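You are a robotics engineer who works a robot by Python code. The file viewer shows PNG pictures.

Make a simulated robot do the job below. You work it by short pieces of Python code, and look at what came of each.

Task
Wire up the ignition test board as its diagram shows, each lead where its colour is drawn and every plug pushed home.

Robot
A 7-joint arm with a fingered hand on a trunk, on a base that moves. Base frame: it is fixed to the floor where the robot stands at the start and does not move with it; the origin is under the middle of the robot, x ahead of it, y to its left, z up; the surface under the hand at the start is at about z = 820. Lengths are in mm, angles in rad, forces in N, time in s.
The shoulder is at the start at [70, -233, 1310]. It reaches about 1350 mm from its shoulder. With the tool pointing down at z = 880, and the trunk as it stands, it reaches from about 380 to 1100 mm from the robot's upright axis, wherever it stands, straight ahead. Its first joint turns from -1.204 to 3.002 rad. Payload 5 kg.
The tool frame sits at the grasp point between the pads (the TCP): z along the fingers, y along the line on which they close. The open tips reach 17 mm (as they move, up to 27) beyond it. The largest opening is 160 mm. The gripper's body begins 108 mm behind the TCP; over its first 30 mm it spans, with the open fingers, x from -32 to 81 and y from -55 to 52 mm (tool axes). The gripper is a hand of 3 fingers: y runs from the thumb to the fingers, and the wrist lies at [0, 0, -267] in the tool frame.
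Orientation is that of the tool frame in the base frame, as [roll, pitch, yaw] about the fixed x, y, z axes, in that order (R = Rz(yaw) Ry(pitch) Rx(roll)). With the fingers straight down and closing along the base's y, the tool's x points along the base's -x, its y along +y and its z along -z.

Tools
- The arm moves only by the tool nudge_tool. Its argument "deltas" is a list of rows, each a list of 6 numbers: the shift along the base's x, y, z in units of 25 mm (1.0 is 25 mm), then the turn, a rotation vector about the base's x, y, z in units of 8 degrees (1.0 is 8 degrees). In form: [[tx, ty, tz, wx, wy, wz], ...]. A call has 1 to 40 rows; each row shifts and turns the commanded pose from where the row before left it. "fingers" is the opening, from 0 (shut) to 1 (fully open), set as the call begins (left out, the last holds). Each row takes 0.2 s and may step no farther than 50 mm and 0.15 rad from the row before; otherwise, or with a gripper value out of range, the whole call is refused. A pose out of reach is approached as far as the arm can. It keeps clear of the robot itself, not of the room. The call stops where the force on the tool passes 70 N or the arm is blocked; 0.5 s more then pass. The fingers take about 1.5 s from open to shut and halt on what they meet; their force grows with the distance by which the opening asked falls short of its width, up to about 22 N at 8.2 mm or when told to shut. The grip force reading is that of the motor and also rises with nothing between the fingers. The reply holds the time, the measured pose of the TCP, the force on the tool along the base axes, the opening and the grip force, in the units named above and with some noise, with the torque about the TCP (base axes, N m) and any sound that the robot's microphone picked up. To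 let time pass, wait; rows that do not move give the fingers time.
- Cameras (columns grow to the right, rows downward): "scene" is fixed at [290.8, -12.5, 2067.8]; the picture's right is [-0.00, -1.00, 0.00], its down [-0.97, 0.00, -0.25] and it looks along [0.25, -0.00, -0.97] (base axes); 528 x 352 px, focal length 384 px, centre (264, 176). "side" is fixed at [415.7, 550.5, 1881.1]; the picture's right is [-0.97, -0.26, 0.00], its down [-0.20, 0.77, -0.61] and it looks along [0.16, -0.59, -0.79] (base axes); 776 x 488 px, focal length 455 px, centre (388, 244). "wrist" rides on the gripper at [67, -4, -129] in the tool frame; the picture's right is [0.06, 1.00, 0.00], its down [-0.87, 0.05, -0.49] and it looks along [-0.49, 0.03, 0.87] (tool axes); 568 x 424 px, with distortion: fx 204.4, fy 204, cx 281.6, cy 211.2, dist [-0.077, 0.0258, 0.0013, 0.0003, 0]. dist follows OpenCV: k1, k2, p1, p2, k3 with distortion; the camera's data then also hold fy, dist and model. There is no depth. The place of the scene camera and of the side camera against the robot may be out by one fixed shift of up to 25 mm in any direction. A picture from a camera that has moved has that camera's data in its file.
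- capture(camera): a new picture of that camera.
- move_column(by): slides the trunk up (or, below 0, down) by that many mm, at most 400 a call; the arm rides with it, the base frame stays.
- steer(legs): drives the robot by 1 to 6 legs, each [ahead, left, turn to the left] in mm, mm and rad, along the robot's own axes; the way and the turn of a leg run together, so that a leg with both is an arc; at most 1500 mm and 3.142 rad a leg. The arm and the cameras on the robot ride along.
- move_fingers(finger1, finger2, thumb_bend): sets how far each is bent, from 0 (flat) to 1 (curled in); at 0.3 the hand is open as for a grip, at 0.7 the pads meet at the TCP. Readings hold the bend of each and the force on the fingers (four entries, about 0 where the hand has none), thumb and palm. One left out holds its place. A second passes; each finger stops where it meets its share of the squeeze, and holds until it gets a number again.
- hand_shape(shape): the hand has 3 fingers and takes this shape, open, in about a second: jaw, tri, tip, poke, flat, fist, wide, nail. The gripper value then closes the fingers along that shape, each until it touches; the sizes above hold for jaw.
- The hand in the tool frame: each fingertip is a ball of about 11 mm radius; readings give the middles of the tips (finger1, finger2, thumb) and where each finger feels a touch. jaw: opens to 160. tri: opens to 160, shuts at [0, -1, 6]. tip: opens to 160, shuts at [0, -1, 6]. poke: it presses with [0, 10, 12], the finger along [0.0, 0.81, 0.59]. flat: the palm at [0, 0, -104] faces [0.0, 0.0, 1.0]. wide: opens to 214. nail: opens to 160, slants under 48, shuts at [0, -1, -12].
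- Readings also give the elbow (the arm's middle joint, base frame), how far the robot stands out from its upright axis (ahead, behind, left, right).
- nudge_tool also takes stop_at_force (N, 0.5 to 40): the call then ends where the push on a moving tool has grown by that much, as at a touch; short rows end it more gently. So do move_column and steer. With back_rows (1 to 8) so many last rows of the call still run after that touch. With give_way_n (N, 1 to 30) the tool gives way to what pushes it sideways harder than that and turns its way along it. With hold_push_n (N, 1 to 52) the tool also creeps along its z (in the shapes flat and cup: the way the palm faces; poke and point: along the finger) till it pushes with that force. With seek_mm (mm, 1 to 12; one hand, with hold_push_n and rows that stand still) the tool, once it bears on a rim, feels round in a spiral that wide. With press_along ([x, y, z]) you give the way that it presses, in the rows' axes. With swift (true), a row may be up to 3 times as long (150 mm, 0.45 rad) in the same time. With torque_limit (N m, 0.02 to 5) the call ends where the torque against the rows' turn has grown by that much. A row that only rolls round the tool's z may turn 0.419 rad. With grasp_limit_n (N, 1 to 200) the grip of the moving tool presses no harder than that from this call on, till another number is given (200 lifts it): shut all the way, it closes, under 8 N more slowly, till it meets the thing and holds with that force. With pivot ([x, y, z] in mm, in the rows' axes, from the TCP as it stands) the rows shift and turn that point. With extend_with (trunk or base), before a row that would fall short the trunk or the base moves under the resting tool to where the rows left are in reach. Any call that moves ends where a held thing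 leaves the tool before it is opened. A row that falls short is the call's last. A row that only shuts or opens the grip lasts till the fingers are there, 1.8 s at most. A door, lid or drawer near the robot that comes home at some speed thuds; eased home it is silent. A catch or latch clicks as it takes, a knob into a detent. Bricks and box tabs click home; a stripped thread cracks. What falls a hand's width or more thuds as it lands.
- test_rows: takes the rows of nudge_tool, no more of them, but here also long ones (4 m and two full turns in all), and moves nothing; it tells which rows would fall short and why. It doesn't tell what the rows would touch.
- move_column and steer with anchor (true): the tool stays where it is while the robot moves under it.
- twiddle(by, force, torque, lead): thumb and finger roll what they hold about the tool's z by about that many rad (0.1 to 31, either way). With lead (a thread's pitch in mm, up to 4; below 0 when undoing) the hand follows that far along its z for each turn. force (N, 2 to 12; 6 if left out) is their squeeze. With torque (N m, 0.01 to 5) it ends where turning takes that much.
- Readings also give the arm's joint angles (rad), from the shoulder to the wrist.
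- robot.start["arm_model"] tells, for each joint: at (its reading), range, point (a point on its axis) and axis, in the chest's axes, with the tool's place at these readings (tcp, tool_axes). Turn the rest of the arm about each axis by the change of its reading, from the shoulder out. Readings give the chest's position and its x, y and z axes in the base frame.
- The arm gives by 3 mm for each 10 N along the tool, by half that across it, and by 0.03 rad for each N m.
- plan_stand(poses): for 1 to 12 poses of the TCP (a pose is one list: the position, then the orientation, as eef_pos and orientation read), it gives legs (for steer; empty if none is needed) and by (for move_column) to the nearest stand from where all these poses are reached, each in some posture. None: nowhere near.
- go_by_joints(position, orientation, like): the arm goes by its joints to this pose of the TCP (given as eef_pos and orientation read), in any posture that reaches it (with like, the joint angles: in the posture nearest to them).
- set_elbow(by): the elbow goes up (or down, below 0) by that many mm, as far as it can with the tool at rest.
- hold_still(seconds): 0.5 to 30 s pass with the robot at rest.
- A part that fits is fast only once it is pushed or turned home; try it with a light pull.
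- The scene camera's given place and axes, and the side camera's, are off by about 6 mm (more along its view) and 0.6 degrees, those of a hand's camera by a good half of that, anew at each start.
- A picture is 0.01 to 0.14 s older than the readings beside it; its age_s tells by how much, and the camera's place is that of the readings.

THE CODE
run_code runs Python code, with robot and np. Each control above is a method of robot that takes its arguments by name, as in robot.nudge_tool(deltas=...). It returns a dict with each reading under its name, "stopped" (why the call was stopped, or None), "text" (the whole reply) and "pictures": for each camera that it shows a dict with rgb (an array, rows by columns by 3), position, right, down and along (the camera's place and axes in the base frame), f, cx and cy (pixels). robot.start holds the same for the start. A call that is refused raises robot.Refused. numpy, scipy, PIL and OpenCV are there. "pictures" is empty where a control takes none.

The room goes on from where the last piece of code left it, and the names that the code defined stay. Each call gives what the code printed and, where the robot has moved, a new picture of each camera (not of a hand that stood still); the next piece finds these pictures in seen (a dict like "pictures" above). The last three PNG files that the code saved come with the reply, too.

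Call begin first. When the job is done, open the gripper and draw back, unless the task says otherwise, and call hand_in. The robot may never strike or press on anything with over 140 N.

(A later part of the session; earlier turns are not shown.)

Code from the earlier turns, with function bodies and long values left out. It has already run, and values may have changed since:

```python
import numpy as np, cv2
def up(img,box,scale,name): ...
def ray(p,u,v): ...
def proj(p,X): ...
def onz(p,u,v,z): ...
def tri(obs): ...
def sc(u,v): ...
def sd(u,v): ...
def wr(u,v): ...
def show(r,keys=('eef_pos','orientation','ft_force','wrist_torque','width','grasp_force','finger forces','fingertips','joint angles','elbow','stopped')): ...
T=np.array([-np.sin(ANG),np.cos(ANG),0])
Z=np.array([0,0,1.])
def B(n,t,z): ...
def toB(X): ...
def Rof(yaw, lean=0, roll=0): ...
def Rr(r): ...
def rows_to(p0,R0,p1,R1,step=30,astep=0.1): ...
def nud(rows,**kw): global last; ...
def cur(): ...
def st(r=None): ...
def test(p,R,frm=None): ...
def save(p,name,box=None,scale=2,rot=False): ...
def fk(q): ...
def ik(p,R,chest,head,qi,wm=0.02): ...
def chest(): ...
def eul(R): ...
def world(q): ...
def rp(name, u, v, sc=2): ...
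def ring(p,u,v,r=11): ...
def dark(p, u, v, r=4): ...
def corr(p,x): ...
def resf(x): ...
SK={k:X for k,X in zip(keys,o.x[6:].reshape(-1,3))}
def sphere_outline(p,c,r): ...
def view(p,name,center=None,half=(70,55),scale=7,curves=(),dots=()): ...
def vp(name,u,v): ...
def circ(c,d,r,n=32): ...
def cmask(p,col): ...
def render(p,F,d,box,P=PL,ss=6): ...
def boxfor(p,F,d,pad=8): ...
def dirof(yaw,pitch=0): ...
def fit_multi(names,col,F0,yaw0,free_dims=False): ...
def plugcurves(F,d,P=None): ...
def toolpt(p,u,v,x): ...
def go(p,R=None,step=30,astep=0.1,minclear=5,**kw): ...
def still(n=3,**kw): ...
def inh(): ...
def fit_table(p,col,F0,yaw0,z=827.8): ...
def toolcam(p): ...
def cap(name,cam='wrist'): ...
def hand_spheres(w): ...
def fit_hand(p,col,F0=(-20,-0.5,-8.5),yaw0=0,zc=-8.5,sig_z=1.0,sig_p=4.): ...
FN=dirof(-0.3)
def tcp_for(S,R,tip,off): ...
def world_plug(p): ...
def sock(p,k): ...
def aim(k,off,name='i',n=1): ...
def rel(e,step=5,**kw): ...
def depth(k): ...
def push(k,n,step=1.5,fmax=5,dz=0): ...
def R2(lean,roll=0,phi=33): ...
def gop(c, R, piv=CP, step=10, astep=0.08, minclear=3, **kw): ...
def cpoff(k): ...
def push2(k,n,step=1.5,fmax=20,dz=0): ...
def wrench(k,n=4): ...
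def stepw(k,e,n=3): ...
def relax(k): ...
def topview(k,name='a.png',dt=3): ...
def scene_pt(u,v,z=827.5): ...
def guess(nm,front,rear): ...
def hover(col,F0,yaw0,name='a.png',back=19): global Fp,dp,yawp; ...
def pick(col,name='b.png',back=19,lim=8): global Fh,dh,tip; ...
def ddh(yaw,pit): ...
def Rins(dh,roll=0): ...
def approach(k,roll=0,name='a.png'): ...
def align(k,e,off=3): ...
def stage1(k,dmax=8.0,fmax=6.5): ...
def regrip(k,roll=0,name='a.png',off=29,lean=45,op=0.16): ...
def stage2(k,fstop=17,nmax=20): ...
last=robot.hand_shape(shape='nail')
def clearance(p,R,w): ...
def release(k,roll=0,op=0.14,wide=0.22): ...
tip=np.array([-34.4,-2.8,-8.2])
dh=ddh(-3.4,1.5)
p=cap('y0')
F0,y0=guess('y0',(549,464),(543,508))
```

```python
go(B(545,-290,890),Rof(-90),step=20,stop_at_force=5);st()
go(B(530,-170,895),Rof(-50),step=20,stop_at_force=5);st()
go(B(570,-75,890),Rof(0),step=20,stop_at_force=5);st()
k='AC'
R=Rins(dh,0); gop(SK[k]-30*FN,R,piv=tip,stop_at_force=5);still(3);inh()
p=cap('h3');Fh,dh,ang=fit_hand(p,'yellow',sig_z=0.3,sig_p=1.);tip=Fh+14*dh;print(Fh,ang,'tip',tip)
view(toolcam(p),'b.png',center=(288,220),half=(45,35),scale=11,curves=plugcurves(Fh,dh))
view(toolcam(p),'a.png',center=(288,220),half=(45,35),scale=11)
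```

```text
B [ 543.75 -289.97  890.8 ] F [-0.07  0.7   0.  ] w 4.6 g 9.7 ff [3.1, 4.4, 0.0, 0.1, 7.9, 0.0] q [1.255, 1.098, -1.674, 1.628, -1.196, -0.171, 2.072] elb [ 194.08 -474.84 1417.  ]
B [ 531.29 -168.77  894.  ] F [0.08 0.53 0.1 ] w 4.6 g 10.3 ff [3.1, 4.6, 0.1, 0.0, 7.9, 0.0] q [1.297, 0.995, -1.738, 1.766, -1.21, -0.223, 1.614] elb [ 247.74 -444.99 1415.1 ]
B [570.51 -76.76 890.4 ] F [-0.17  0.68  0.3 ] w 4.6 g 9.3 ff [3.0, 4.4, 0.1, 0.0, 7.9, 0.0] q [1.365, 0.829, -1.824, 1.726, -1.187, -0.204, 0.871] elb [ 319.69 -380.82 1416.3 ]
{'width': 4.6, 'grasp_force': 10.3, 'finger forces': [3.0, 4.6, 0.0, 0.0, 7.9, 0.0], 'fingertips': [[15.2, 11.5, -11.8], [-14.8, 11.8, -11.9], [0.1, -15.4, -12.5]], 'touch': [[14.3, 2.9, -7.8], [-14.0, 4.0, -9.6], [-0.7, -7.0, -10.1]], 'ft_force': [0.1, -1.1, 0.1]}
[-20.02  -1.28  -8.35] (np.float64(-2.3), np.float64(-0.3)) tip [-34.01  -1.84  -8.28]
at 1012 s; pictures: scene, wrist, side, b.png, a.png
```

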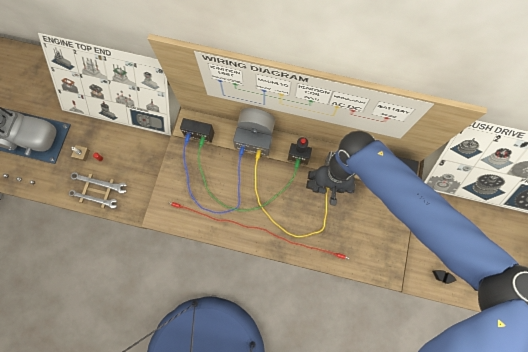

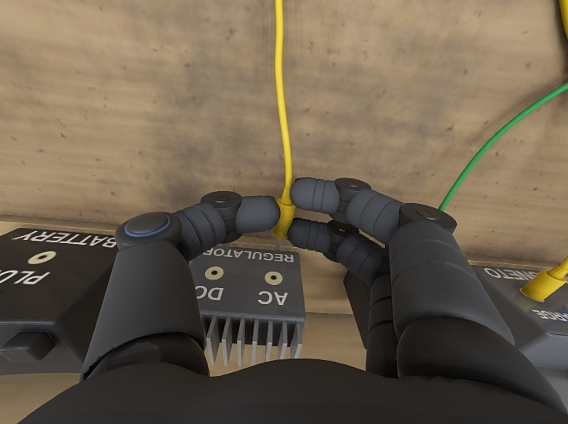

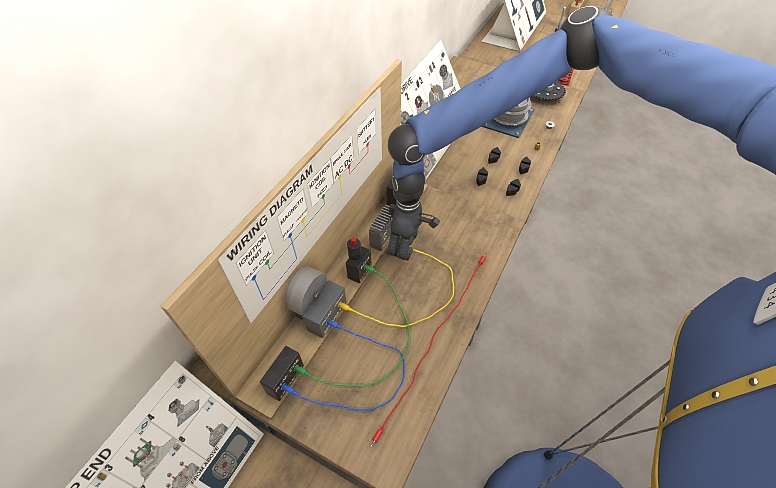

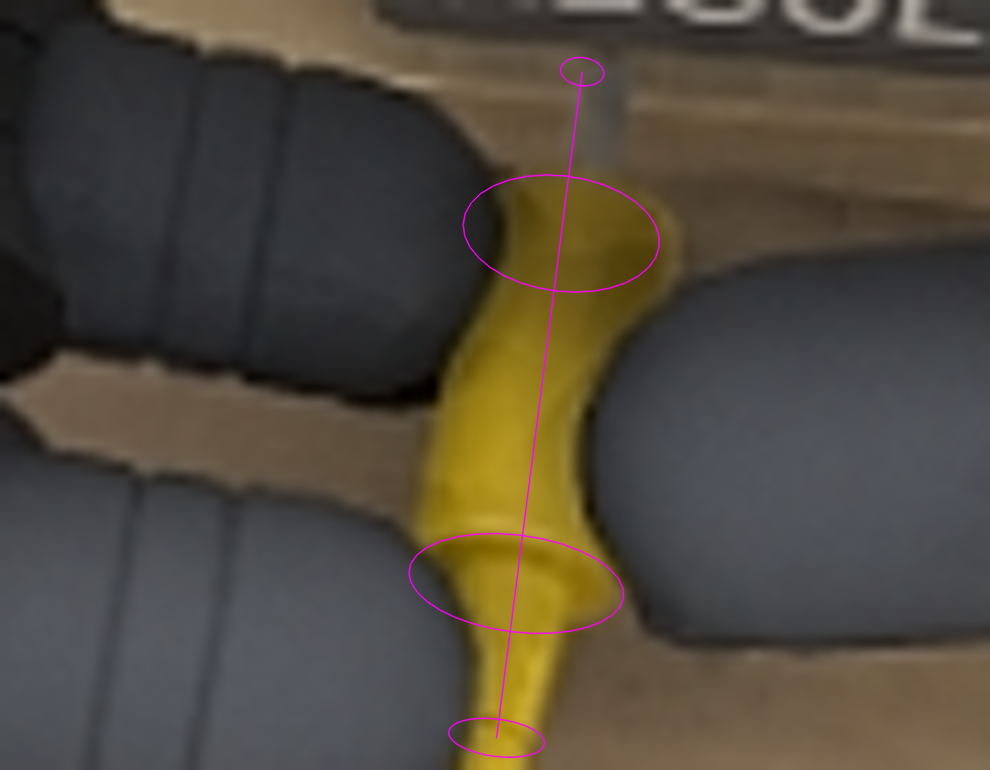

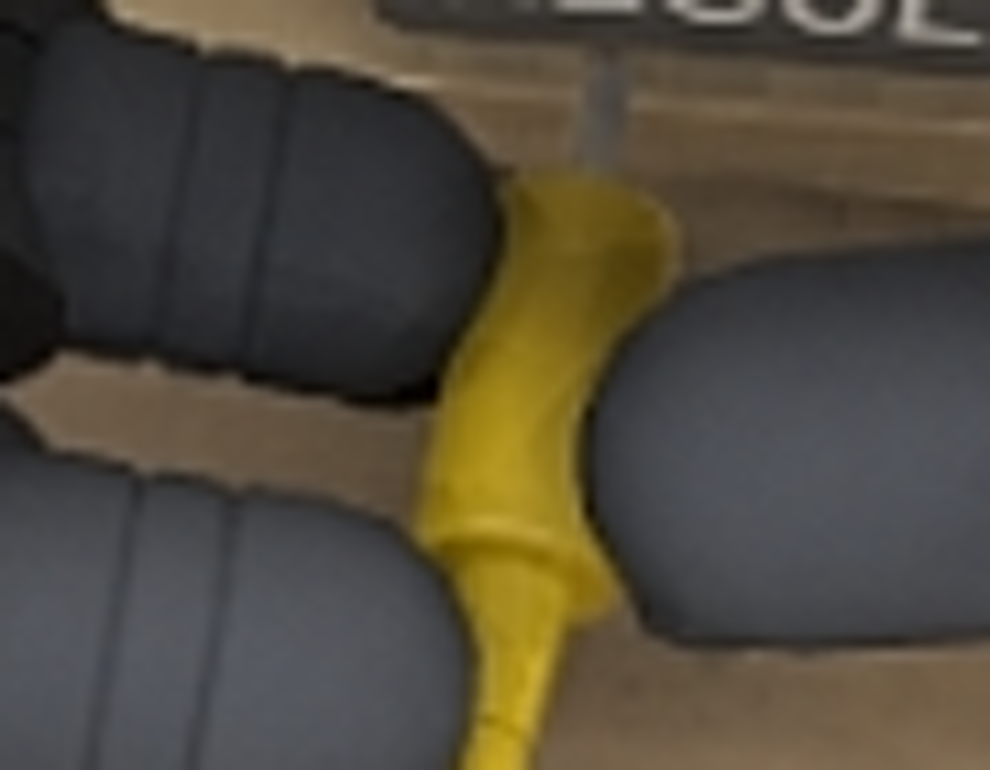

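```python
a=np.radians(-4.4);dh=np.array([-np.cos(a),np.sin(a),0.0]);Fh=np.array([-20.0,-2.65,-8.3]);tip=Fh+14*dh;print(tip)
view(toolcam(p),'b.png',center=(288,220),half=(45,35),scale=11,curves=plugcurves(Fh,dh))
e=approach(k,0);print(toB(e))
```

```text
[-33.96  -3.72  -8.3 ]
sock [673.22 -67.43 874.08] 7.31 48 move [13.91 -1.42  1.13]
sock [673.21 -67.9  874.36] 7.26 43 move [-0.69 -0.26  0.38]
B [635.79 -66.31 866.2 ] F [-0.15 -0.06 -0.31] w 4.6 g 10.1 ff [3.1, 4.5, 0.0, 0.0, 7.9, 0.0] q [1.361, 0.726, -1.836, 1.531, -1.157, -0.143, 0.716] elb [ 357.06 -336.1  1404.2 ]
[-0.69 -0.26  0.38]
at 1015 s; pictures: scene, wrist, side, b.png, a.png
```

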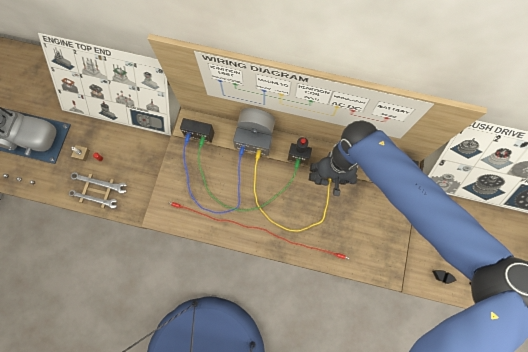

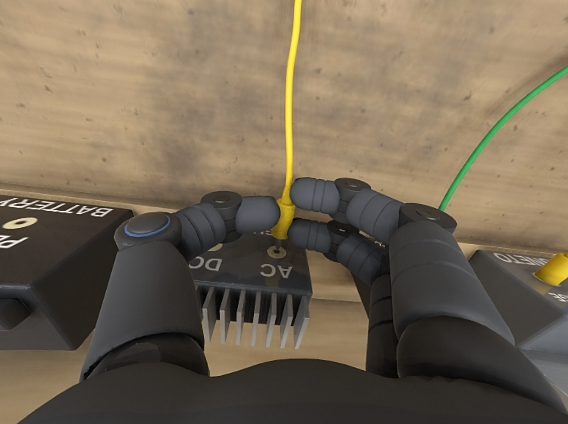

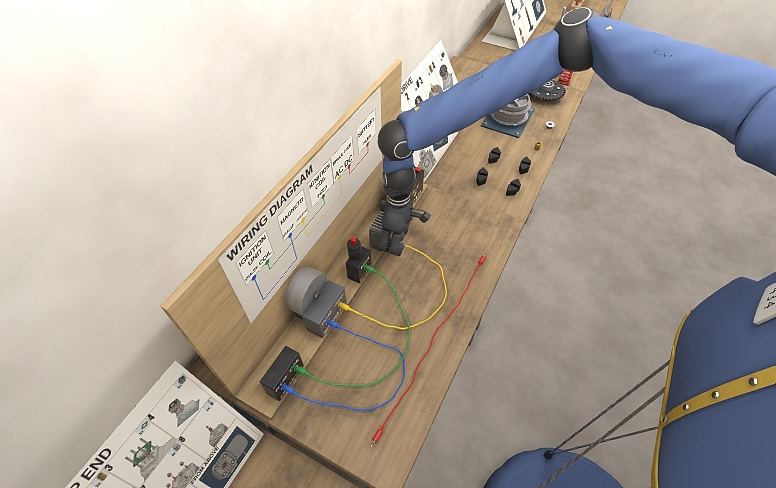

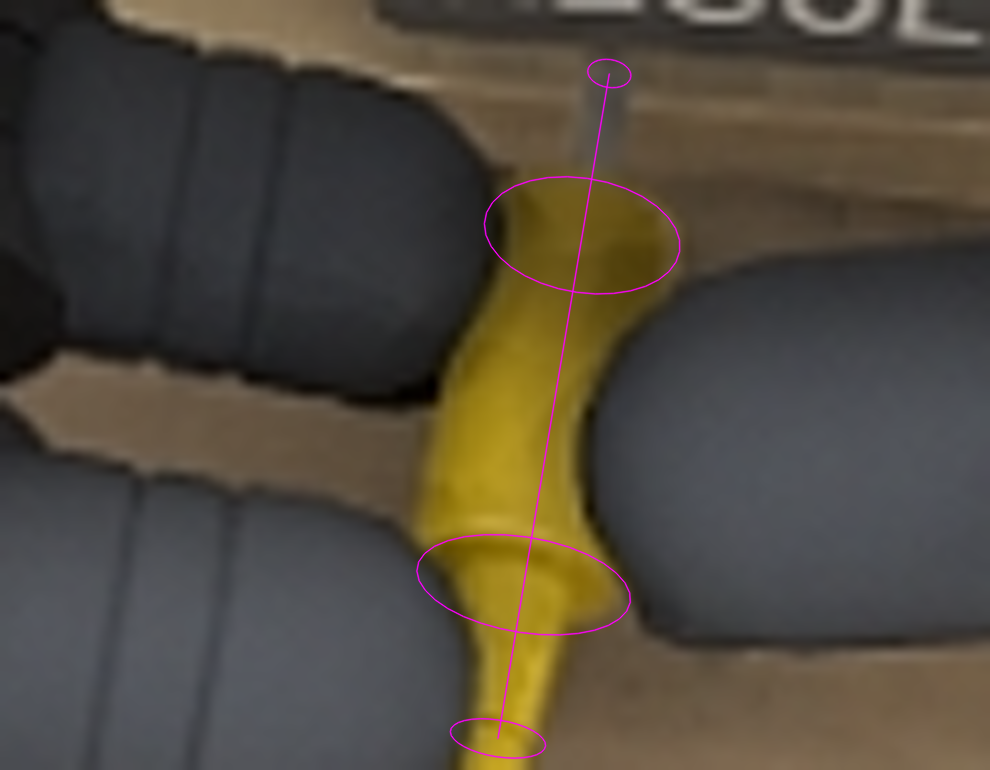

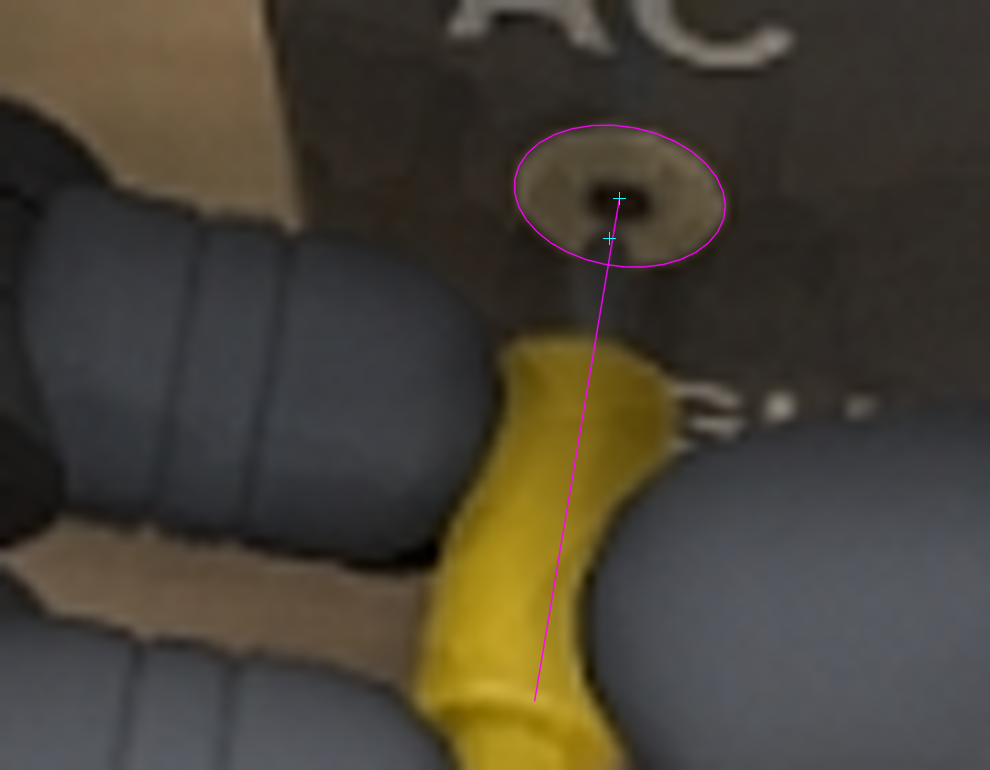

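```python
print({k_:toB(v) for k_,v in SK.items()})
SK['AC']=B(674.6,-67.7,872.5)
p,S,e=aim(k,3);e=align(k,e)
stage1(k,dmax=7.8,fmax=6.5)
p=cap('s1');view(p,'a.png',center=(288,235),half=(45,35),scale=11)
```

```text
{'IPULSE': array([675.92, 422.51, 870.93]), 'COIL': array([675.73, 372.4 , 871.05]), 'MPULSE': array([675.75, 235.05, 870.51]), 'CHARGE': array([674.79, 178.99, 871.54]), 'FEED': array([674.55,  46.82, 871.25]), 'AC': array([673.22, -67.31, 871.98]), 'DC': array([ 674.03, -117.19,  871.44]), 'PLUS': array([ 672.01, -261.35,  872.07])}
sock [674.6  -67.73 872.74] 7.37 43 move [ 1.7  -0.1  -1.25]
sock [674.6  -67.74 872.06] 7.38 41 move [ 1.31  1.01 -0.21]
sock [674.6  -67.95 871.26] 7.41 43 move [-0.27 -0.21  0.51]
sock [674.6  -66.99 873.9 ] 7.35 43 move [-1.18 -0.01  0.5 ]
depth -0.1 F [-0.03  0.3  -0.36] M [-11.  -6. -11.] [[14.8, 2.9, -7.7], [-13.8, 3.7, -10.4], [-0.9, -7.5, -10.0]]
depth -0.8 F [-0.23  0.1   0.19] M [-30.  12. -13.] [[14.0, 3.0, -7.6], [-14.0, 4.2, -9.6], [-0.5, -6.9, -9.7]]
depth 0.4 F [ 0.19  0.13 -0.18] M [ 6. 14. -5.] [[15.2, 2.6, -8.2], [-14.5, 4.0, -10.0], [-0.6, -7.1, -10.2]]
depth 1.3 F [-1.35 -0.19 -0.56] M [ 51.  24. -11.] [[14.7, 2.5, -8.2], [-14.2, 4.2, -8.8], [-0.9, -6.9, -8.6]]
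depth 2.8 F [-0.9   0.14 -0.12] M [ 4. -6. 16.] [[15.1, 3.4, -6.7], [-13.8, 3.0, -8.0], [-1.8, -6.7, -8.3]]
depth 3.4 F [-1.5   0.23 -0.31] M [ 11.   5. -16.] [[14.7, 2.4, -7.2], [-13.8, 3.6, -8.1], [-1.1, -6.6, -7.6]]
depth 6.1 F [-2.21 -0.11  0.34] M [-3. -4. -4.] [[11.3, 2.6, -2.2], [-13.8, 2.8, -6.8], [-3.8, -7.4, -4.0]]
depth 5.9 F [-4.36  0.12  0.29] M [ -4.  23. -19.] [[11.1, 2.7, -2.5], [-15.3, 3.0, -6.8], [-3.7, -6.6, -4.7]]
depth 6.2 F [-5.36  0.12  0.01] M [33. 41.  4.] [[13.0, 3.2, -2.2], [-14.4, 2.8, -8.0], [-4.4, -7.2, -3.9]]
depth 9.9 F [-3.36  0.53  0.3 ] M [-1. 11. 18.] [[11.4, 2.9, -1.4], [-15.2, 3.2, -6.9], [-4.2, -7.7, -5.6]]
at 1030 s; pictures: scene, wrist, side, a.png
```

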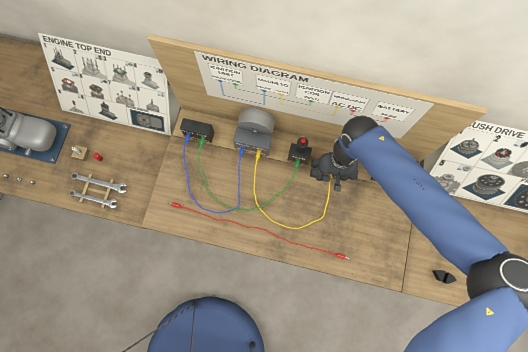

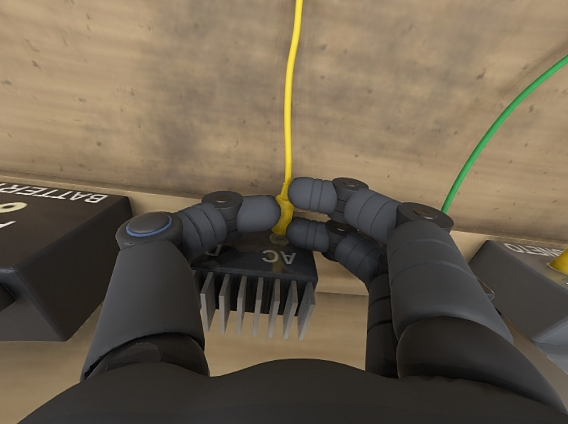

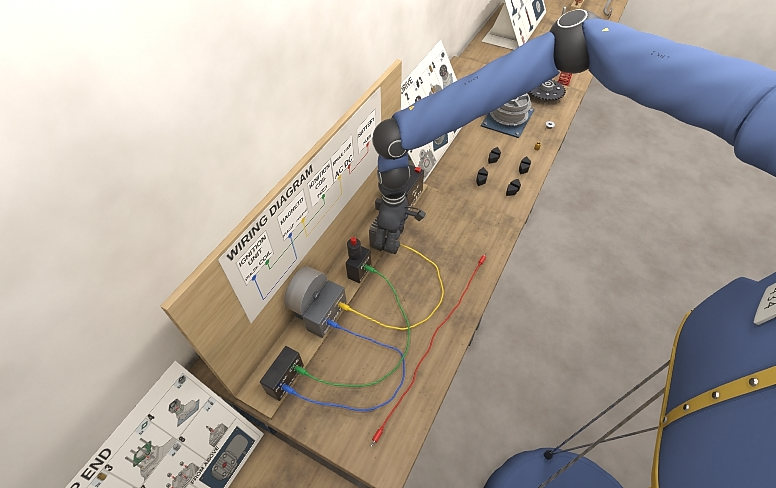

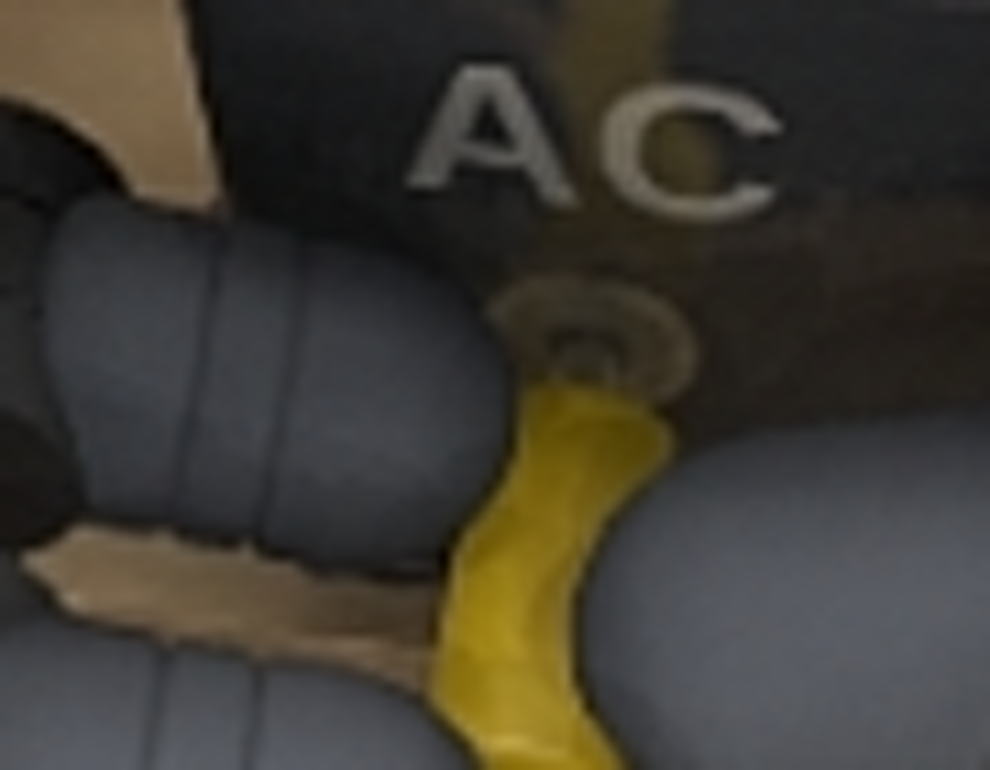

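```python
inh();st()
p=cap('s2')
S2,rr,nn=sock(p,k);print(toB(S2),rr,nn)
Sh=p['R'].T@(SK[k]-p['tcp']);print('sock in hand',Sh)
view(p,'a.png',center=(288,215),half=(60,55),scale=8,curves=plugcurves(SK[k]-5*FN,FN))
view(p,'b.png',center=(288,215),half=(60,55),scale=8)
ps=cap('sd','side');uv=proj(ps,SK[k]-20*FN)[0];print(uv)
save(ps,'c.png',box=(int(uv[0])-50,int(uv[1])-40,int(uv[0])+50,int(uv[1])+40),scale=9)
```

```text
{'width': 1.6, 'grasp_force': 9.8, 'finger forces': [3.6, 5.3, 0.0, 0.0, 8.6, 0.0], 'fingertips': [[15.0, 10.1, -11.1], [-14.7, 11.4, -11.0], [0.5, -14.9, -13.5]], 'touch': [[11.4, 2.9, -1.4], [-15.2, 3.2, -6.9], [-4.2, -7.7, -5.6]], 'ft_force': [-3.5, 1.4, 0.9]}
B [650.32 -66.78 865.2 ] F [-3.36  0.53  0.3 ] w 1.6 g 9.8 ff [3.6, 5.3, 0.0, 0.0, 8.6, 0.0] q [1.36, 0.709, -1.833, 1.487, -1.157, -0.131, 0.695] elb [ 364.36 -328.04 1401.3 ]
[674.6  -68.09 873.41] 7.46 27
sock in hand [-24.45  -2.34  -7.64]
[388.25 236.46]
at 1030 s; pictures: a.png, b.png, c.png
```

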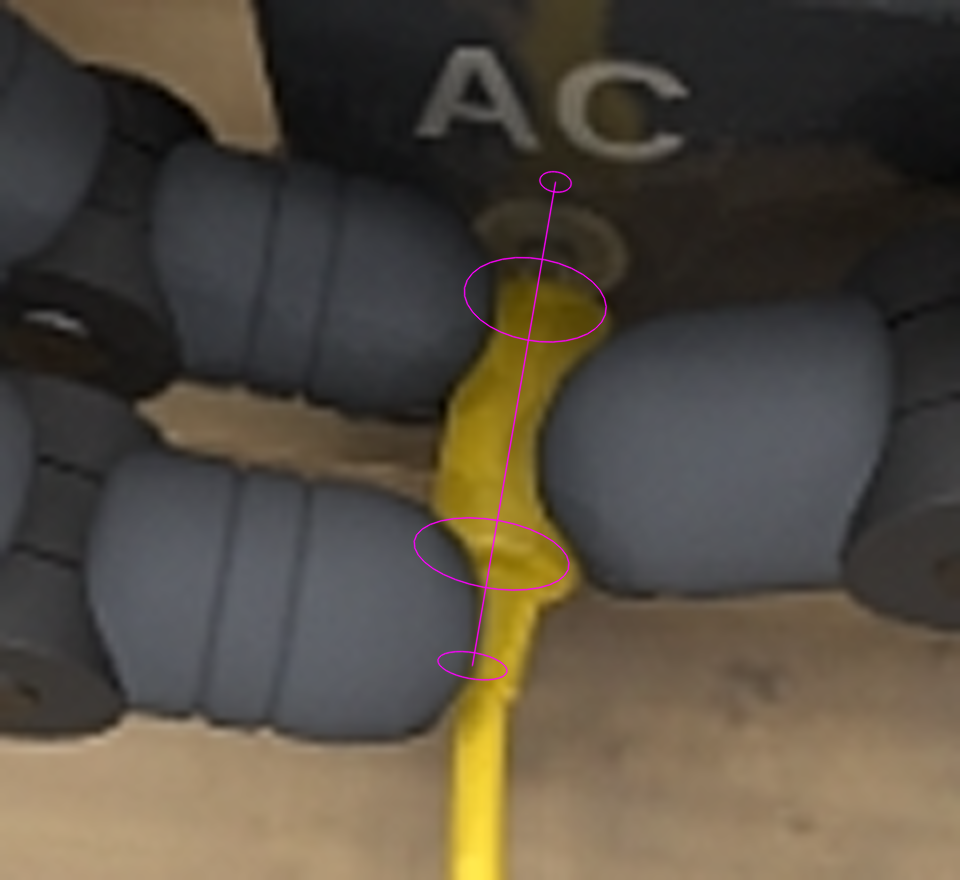

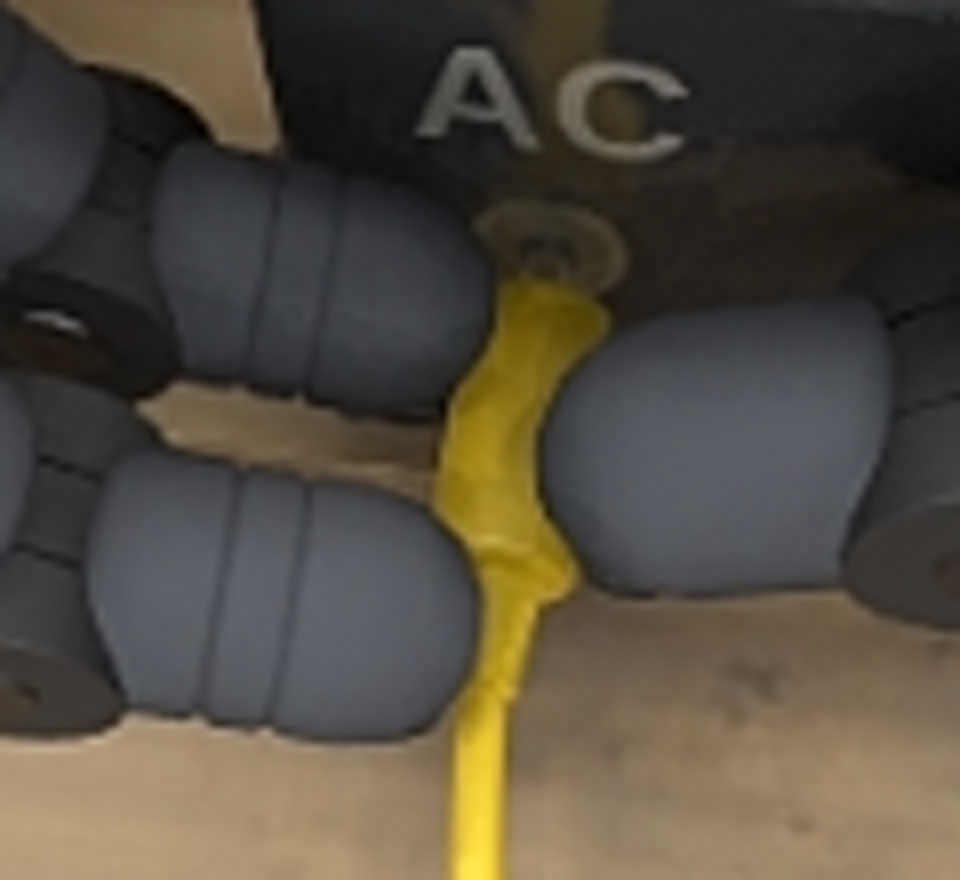

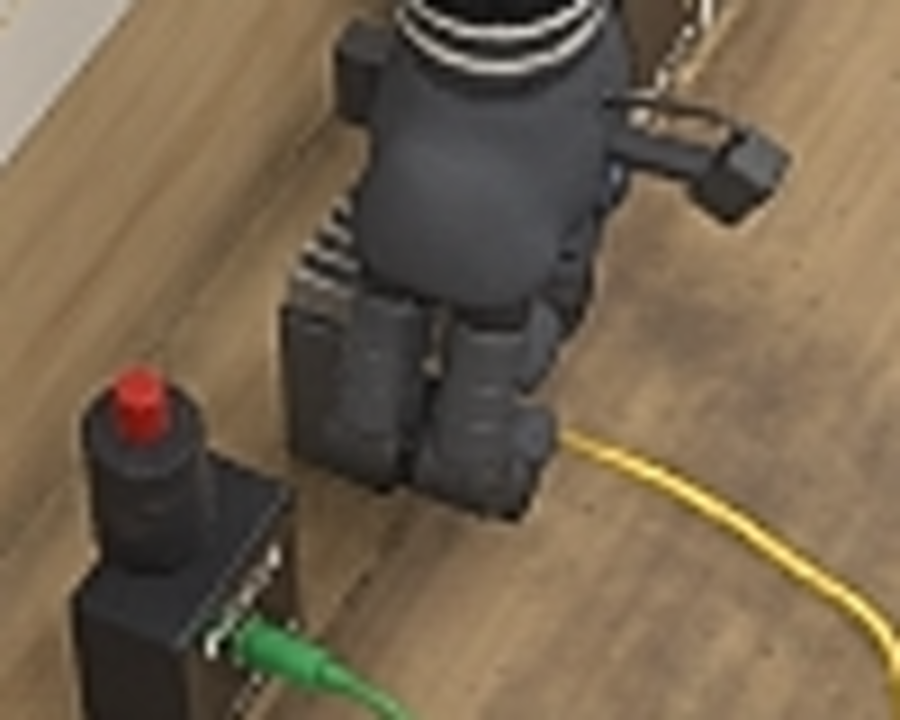

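```python
for i in range(2):
    nud([list(map(float,np.r_[(0.8*FN)/25,0,0,0]))]+[[0]*6]*2)
    F_,M_=wrench(k,1);print('depth %.1f'%depth(k),'F',F_,'M',M_.round(),last['touch'],last['width'])
    if F_[0]<-5.5:break
p=cap('s3');view(p,'b.png',center=(288,215),half=(60,55),scale=8)
```

```text
depth 9.9 F [-3.95  0.6  -0.08] M [ 28.  12. -23.] [[10.7, 3.0, -2.0], [-14.8, 4.2, -7.1], [-4.1, -7.4, -4.9]] 1.6
depth 10.3 F [-7.65 -1.24  0.58] M [-33.  46.  -5.] [[12.5, 3.3, -2.8], [-13.1, 3.2, -5.5], [-4.3, -6.2, -4.5]] 1.6
at 1033 s; pictures: scene, wrist, side, b.png
```

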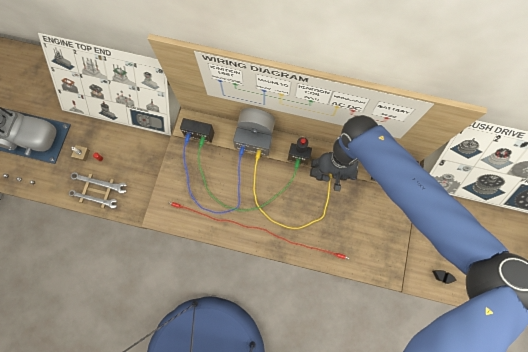

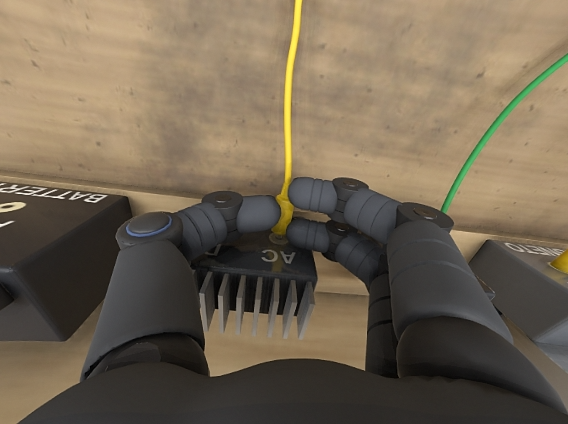

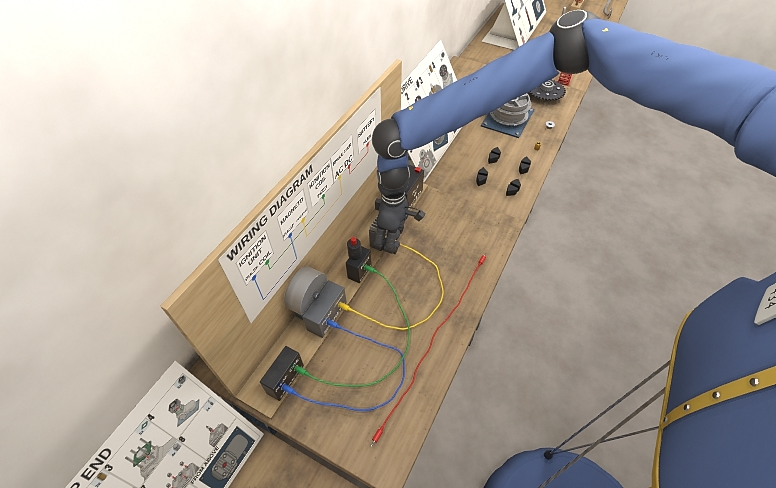

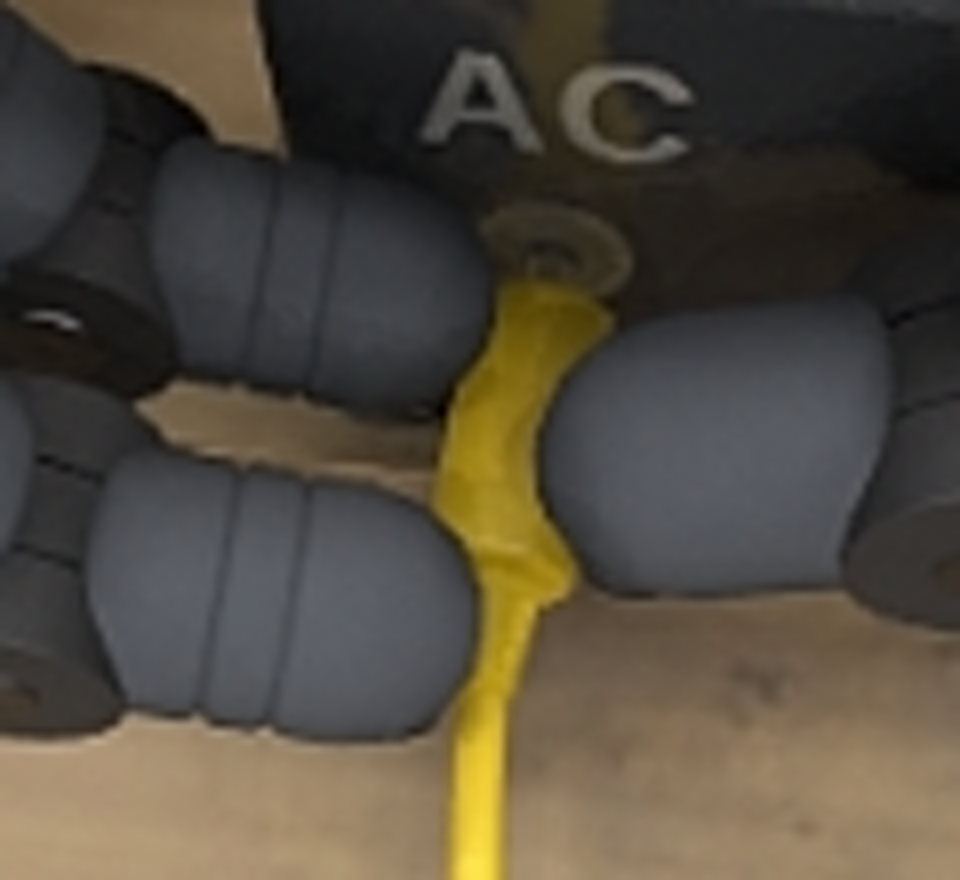

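```python
for i in range(2):
    nud([list(map(float,np.r_[(0.4*Z-0.2*T)/25,0,0,0]))]+[[0]*6]*2)
    F_,M_=wrench(k,1);print('depth %.1f'%depth(k),'F',F_,'M',M_.round(),last['touch'],last['width'])
F_,M_=wrench(k,1);rel(max(F_[0]*0.25,-1.5)*FN)
still(6,fingers=0.17);st()
p=cap('s4');S2,rr,nn=sock(p,k);print(toB(S2),rr,nn)
view(p,'b.png',center=(288,215),half=(60,55),scale=8,curves=plugcurves(S2-8*FN,FN))
```

```text
depth 10.3 F [-7.04 -0.16  0.3 ] M [48. 31.  3.] [[11.9, 2.8, -2.6], [-13.0, 4.1, -5.5], [-4.1, -6.4, -5.3]] 1.6
depth 10.3 F [-7.   -0.74  0.57] M [-15.  65.   9.] [[12.1, 3.4, -3.2], [-13.3, 3.8, -6.2], [-4.5, -6.9, -5.4]] 1.6
B [651.08 -65.67 864.7 ] F [-1.02  0.07  0.16] w 27.9 g 0.0 ff [0.1, 0.1, 0.0, 0.1, 0.0, 0.1] q [1.36, 0.707, -1.831, 1.485, -1.159, -0.131, 0.695] elb [ 363.47 -327.33 1402.7 ]
[674.6  -67.12 872.13] 7.42 36
at 1038 s; pictures: scene, wrist, side, b.png
```

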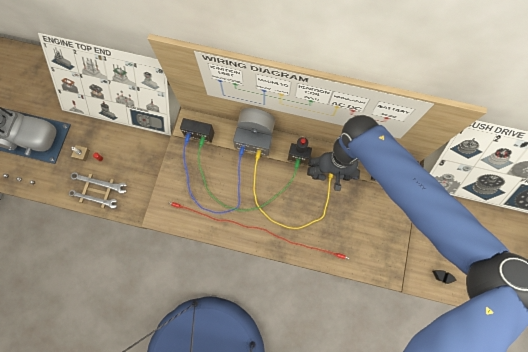

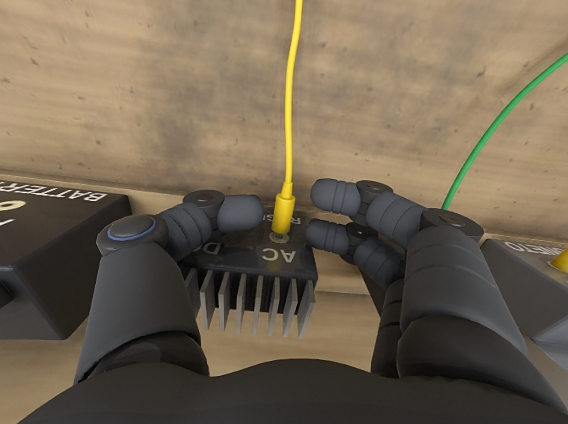

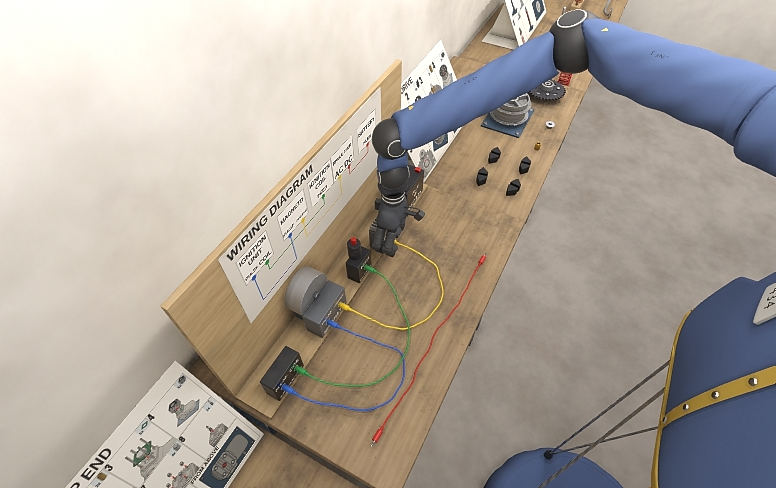

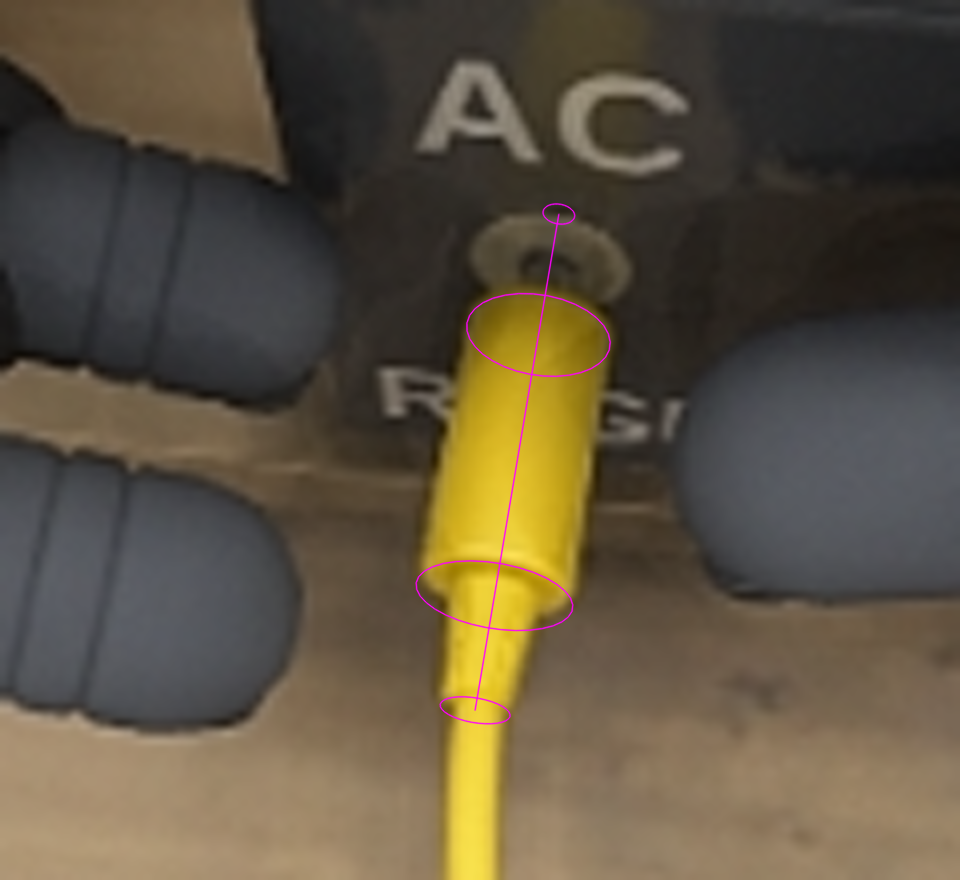

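```python
SK['AC']=B(674.6,-67.4,872.2)
e=regrip(k,0,off=31,op=0.155,lean=45);print(toB(e),cpoff(k))
```

```text
B [651.08 -65.67 864.7 ] F [-0.09 -0.11  0.09] w 27.9 g 0.1 ff [0.1, 0.1, 0.0, 0.1, 0.0, 0.0] q [1.36, 0.707, -1.831, 1.485, -1.159, -0.131, 0.695] elb [ 363.47 -327.33 1402.7 ]
sock [ 0.    0.15 -1.21] 7.5 25 cp [-30.63  -0.54  -1.2 ]
B [647.99 -71.16 858.  ] F [-0.01  0.22 -0.04] w 24.1 g 0.1 ff [0.0, 0.0, 0.0, 0.1, 0.1, 0.0] q [1.267, 0.92, -2.107, 1.866, -0.047, -0.866, -0.176] elb [ 266.44 -419.12 1382.2 ]
[-0.37  0.71  1.2 ] [-30.61  -0.45  -0.75]
at 1045 s; pictures: scene, wrist, side, a.png
```

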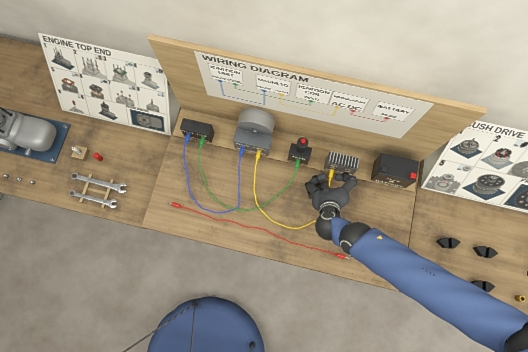

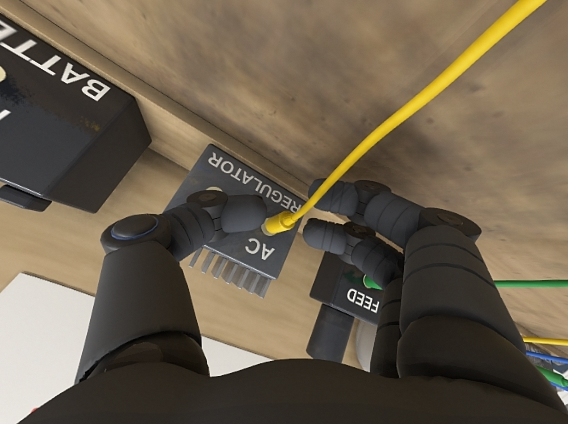

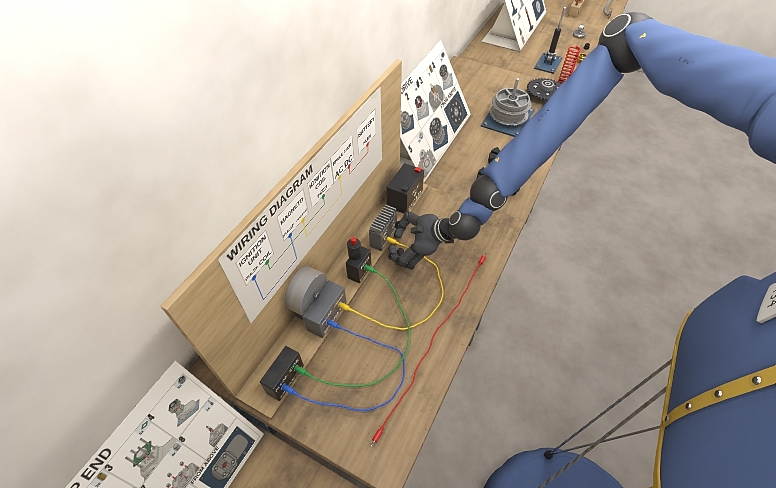

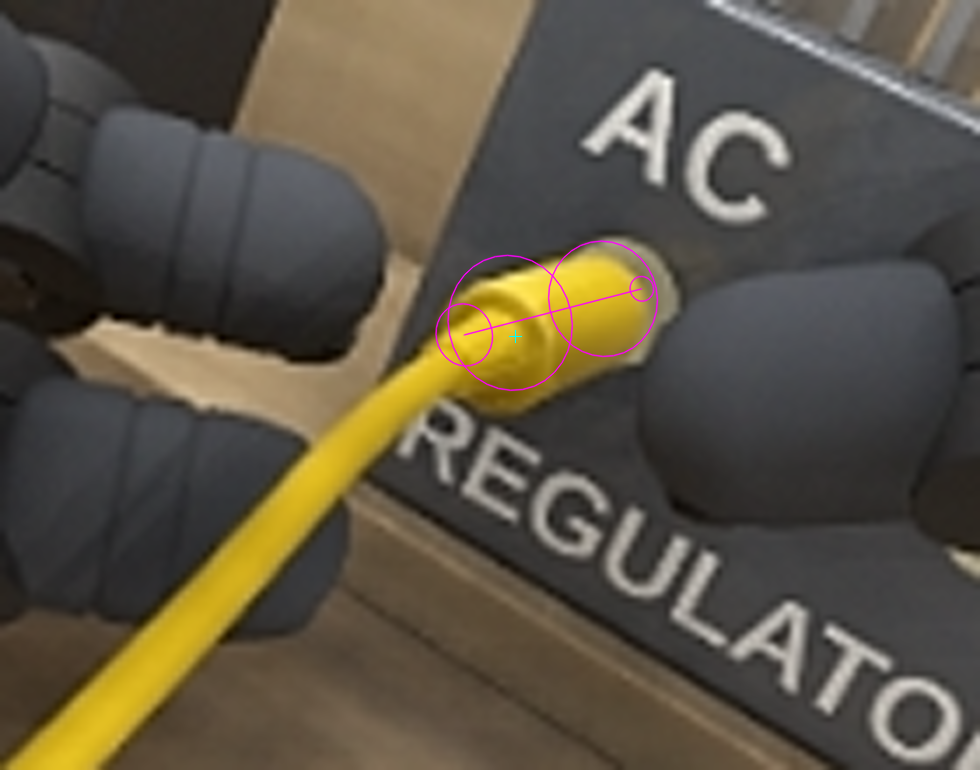

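```python
rel(0.4*T-0.5*Z);still(2)
stage2(k,nmax=22)
p=cap('s5');view(p,'a.png',center=(288,215),half=(70,55),scale=7,curves=plugcurves(SK[k],FN))
```

```text
{'width': 0.0, 'grasp_force': 15.5, 'finger forces': [0.0, 12.0, 0.1, 0.0, 12.1, 0.0], 'fingertips': [[14.8, 2.9, -15.1], [-14.3, 12.1, -10.7], [-0.1, -13.1, -14.0]], 'touch': [None, [-10.7, 6.7, -10.4], [-3.5, -4.8, -11.1]], 'ft_force': [1.9, -0.2, -0.3]}
cp [-29.66   0.02  -1.75] F [1.91 0.54 0.18] M [-12. -28.  35.] ff [0.0, 12.0] 11.9 []
cp [-30.78   0.36  -2.05] F [-1.74  0.01 -0.1 ] M [20. 28. -0.] ff [0.1, 13.2] 14.5 []
cp [-30.41   0.12  -2.24] F [-3.29  0.56 -0.15] M [20. 24. 17.] ff [0.0, 13.9] 15.0 []
cp [-28.69  -1.1   -2.55] F [-6.38 -0.25  0.23] M [-5. 68.  4.] ff [0.0, 14.5] 16.4 []
cp [-28.17  -1.51  -2.54] F [-7.05  0.47 -0.23] M [-5. 57. -2.] ff [0.1, 14.4] 15.9 []
cp [-28.73  -0.06  -2.86] F [-8.24 -0.58  0.18] M [-3. 69. 19.] ff [0.0, 14.8] 17.4 []
cp [-28.3   -0.18  -2.95] F [-9.43 -0.91  0.28] M [-34.  91.   8.] ff [0.1, 15.0] 17.6 []
cp [-27.38  -1.38  -3.36] F [-11.03  -0.53  -0.02] M [ -9. 102.  28.] ff [0.1, 15.2] 17.6 []
cp [-26.6   -1.22  -2.25] F [-12.05   0.04  -0.06] M [-17.  70.  15.] ff [0.0, 15.5] 17.3 []
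cp [-25.73  -1.01  -3.25] F [-13.21  -0.46   0.  ] M [-18. 115.  25.] ff [0.0, 15.7] 18.3 []
cp [-25.56  -1.69  -3.55] F [-15.1   -1.41  -0.11] M [ -4. 109.  81.] ff [0.0, 16.1] 19.8 []
cp [-22.67  -1.29  -2.75] F [-9.39  0.06 -0.26] M [ 3. 59. 26.] ff [0.0, 15.3] 18.2 []
cp [-21.77  -0.35  -3.15] F [-12.67  -0.73   0.23] M [-4. 73. 15.] ff [0.1, 15.6] 18.9 []
cp [-21.55  -0.4   -3.15] F [-13.79  -1.     0.21] M [-7. 87. 46.] ff [0.0, 15.9] 19.2 []
cp [-21.1   -1.43  -1.95] F [-15.98  -0.49  -0.07] M [-15.  88.  45.] ff [0.0, 16.6] 20.9 []
cp [-19.67  -1.8   -2.75] F [-18.36  -2.17   0.07] M [-15. 108.  34.] ff [0.0, 17.0] 23.4 []
travel 9.984499411338547
at 1076 s; pictures: scene, wrist, side, a.png
```

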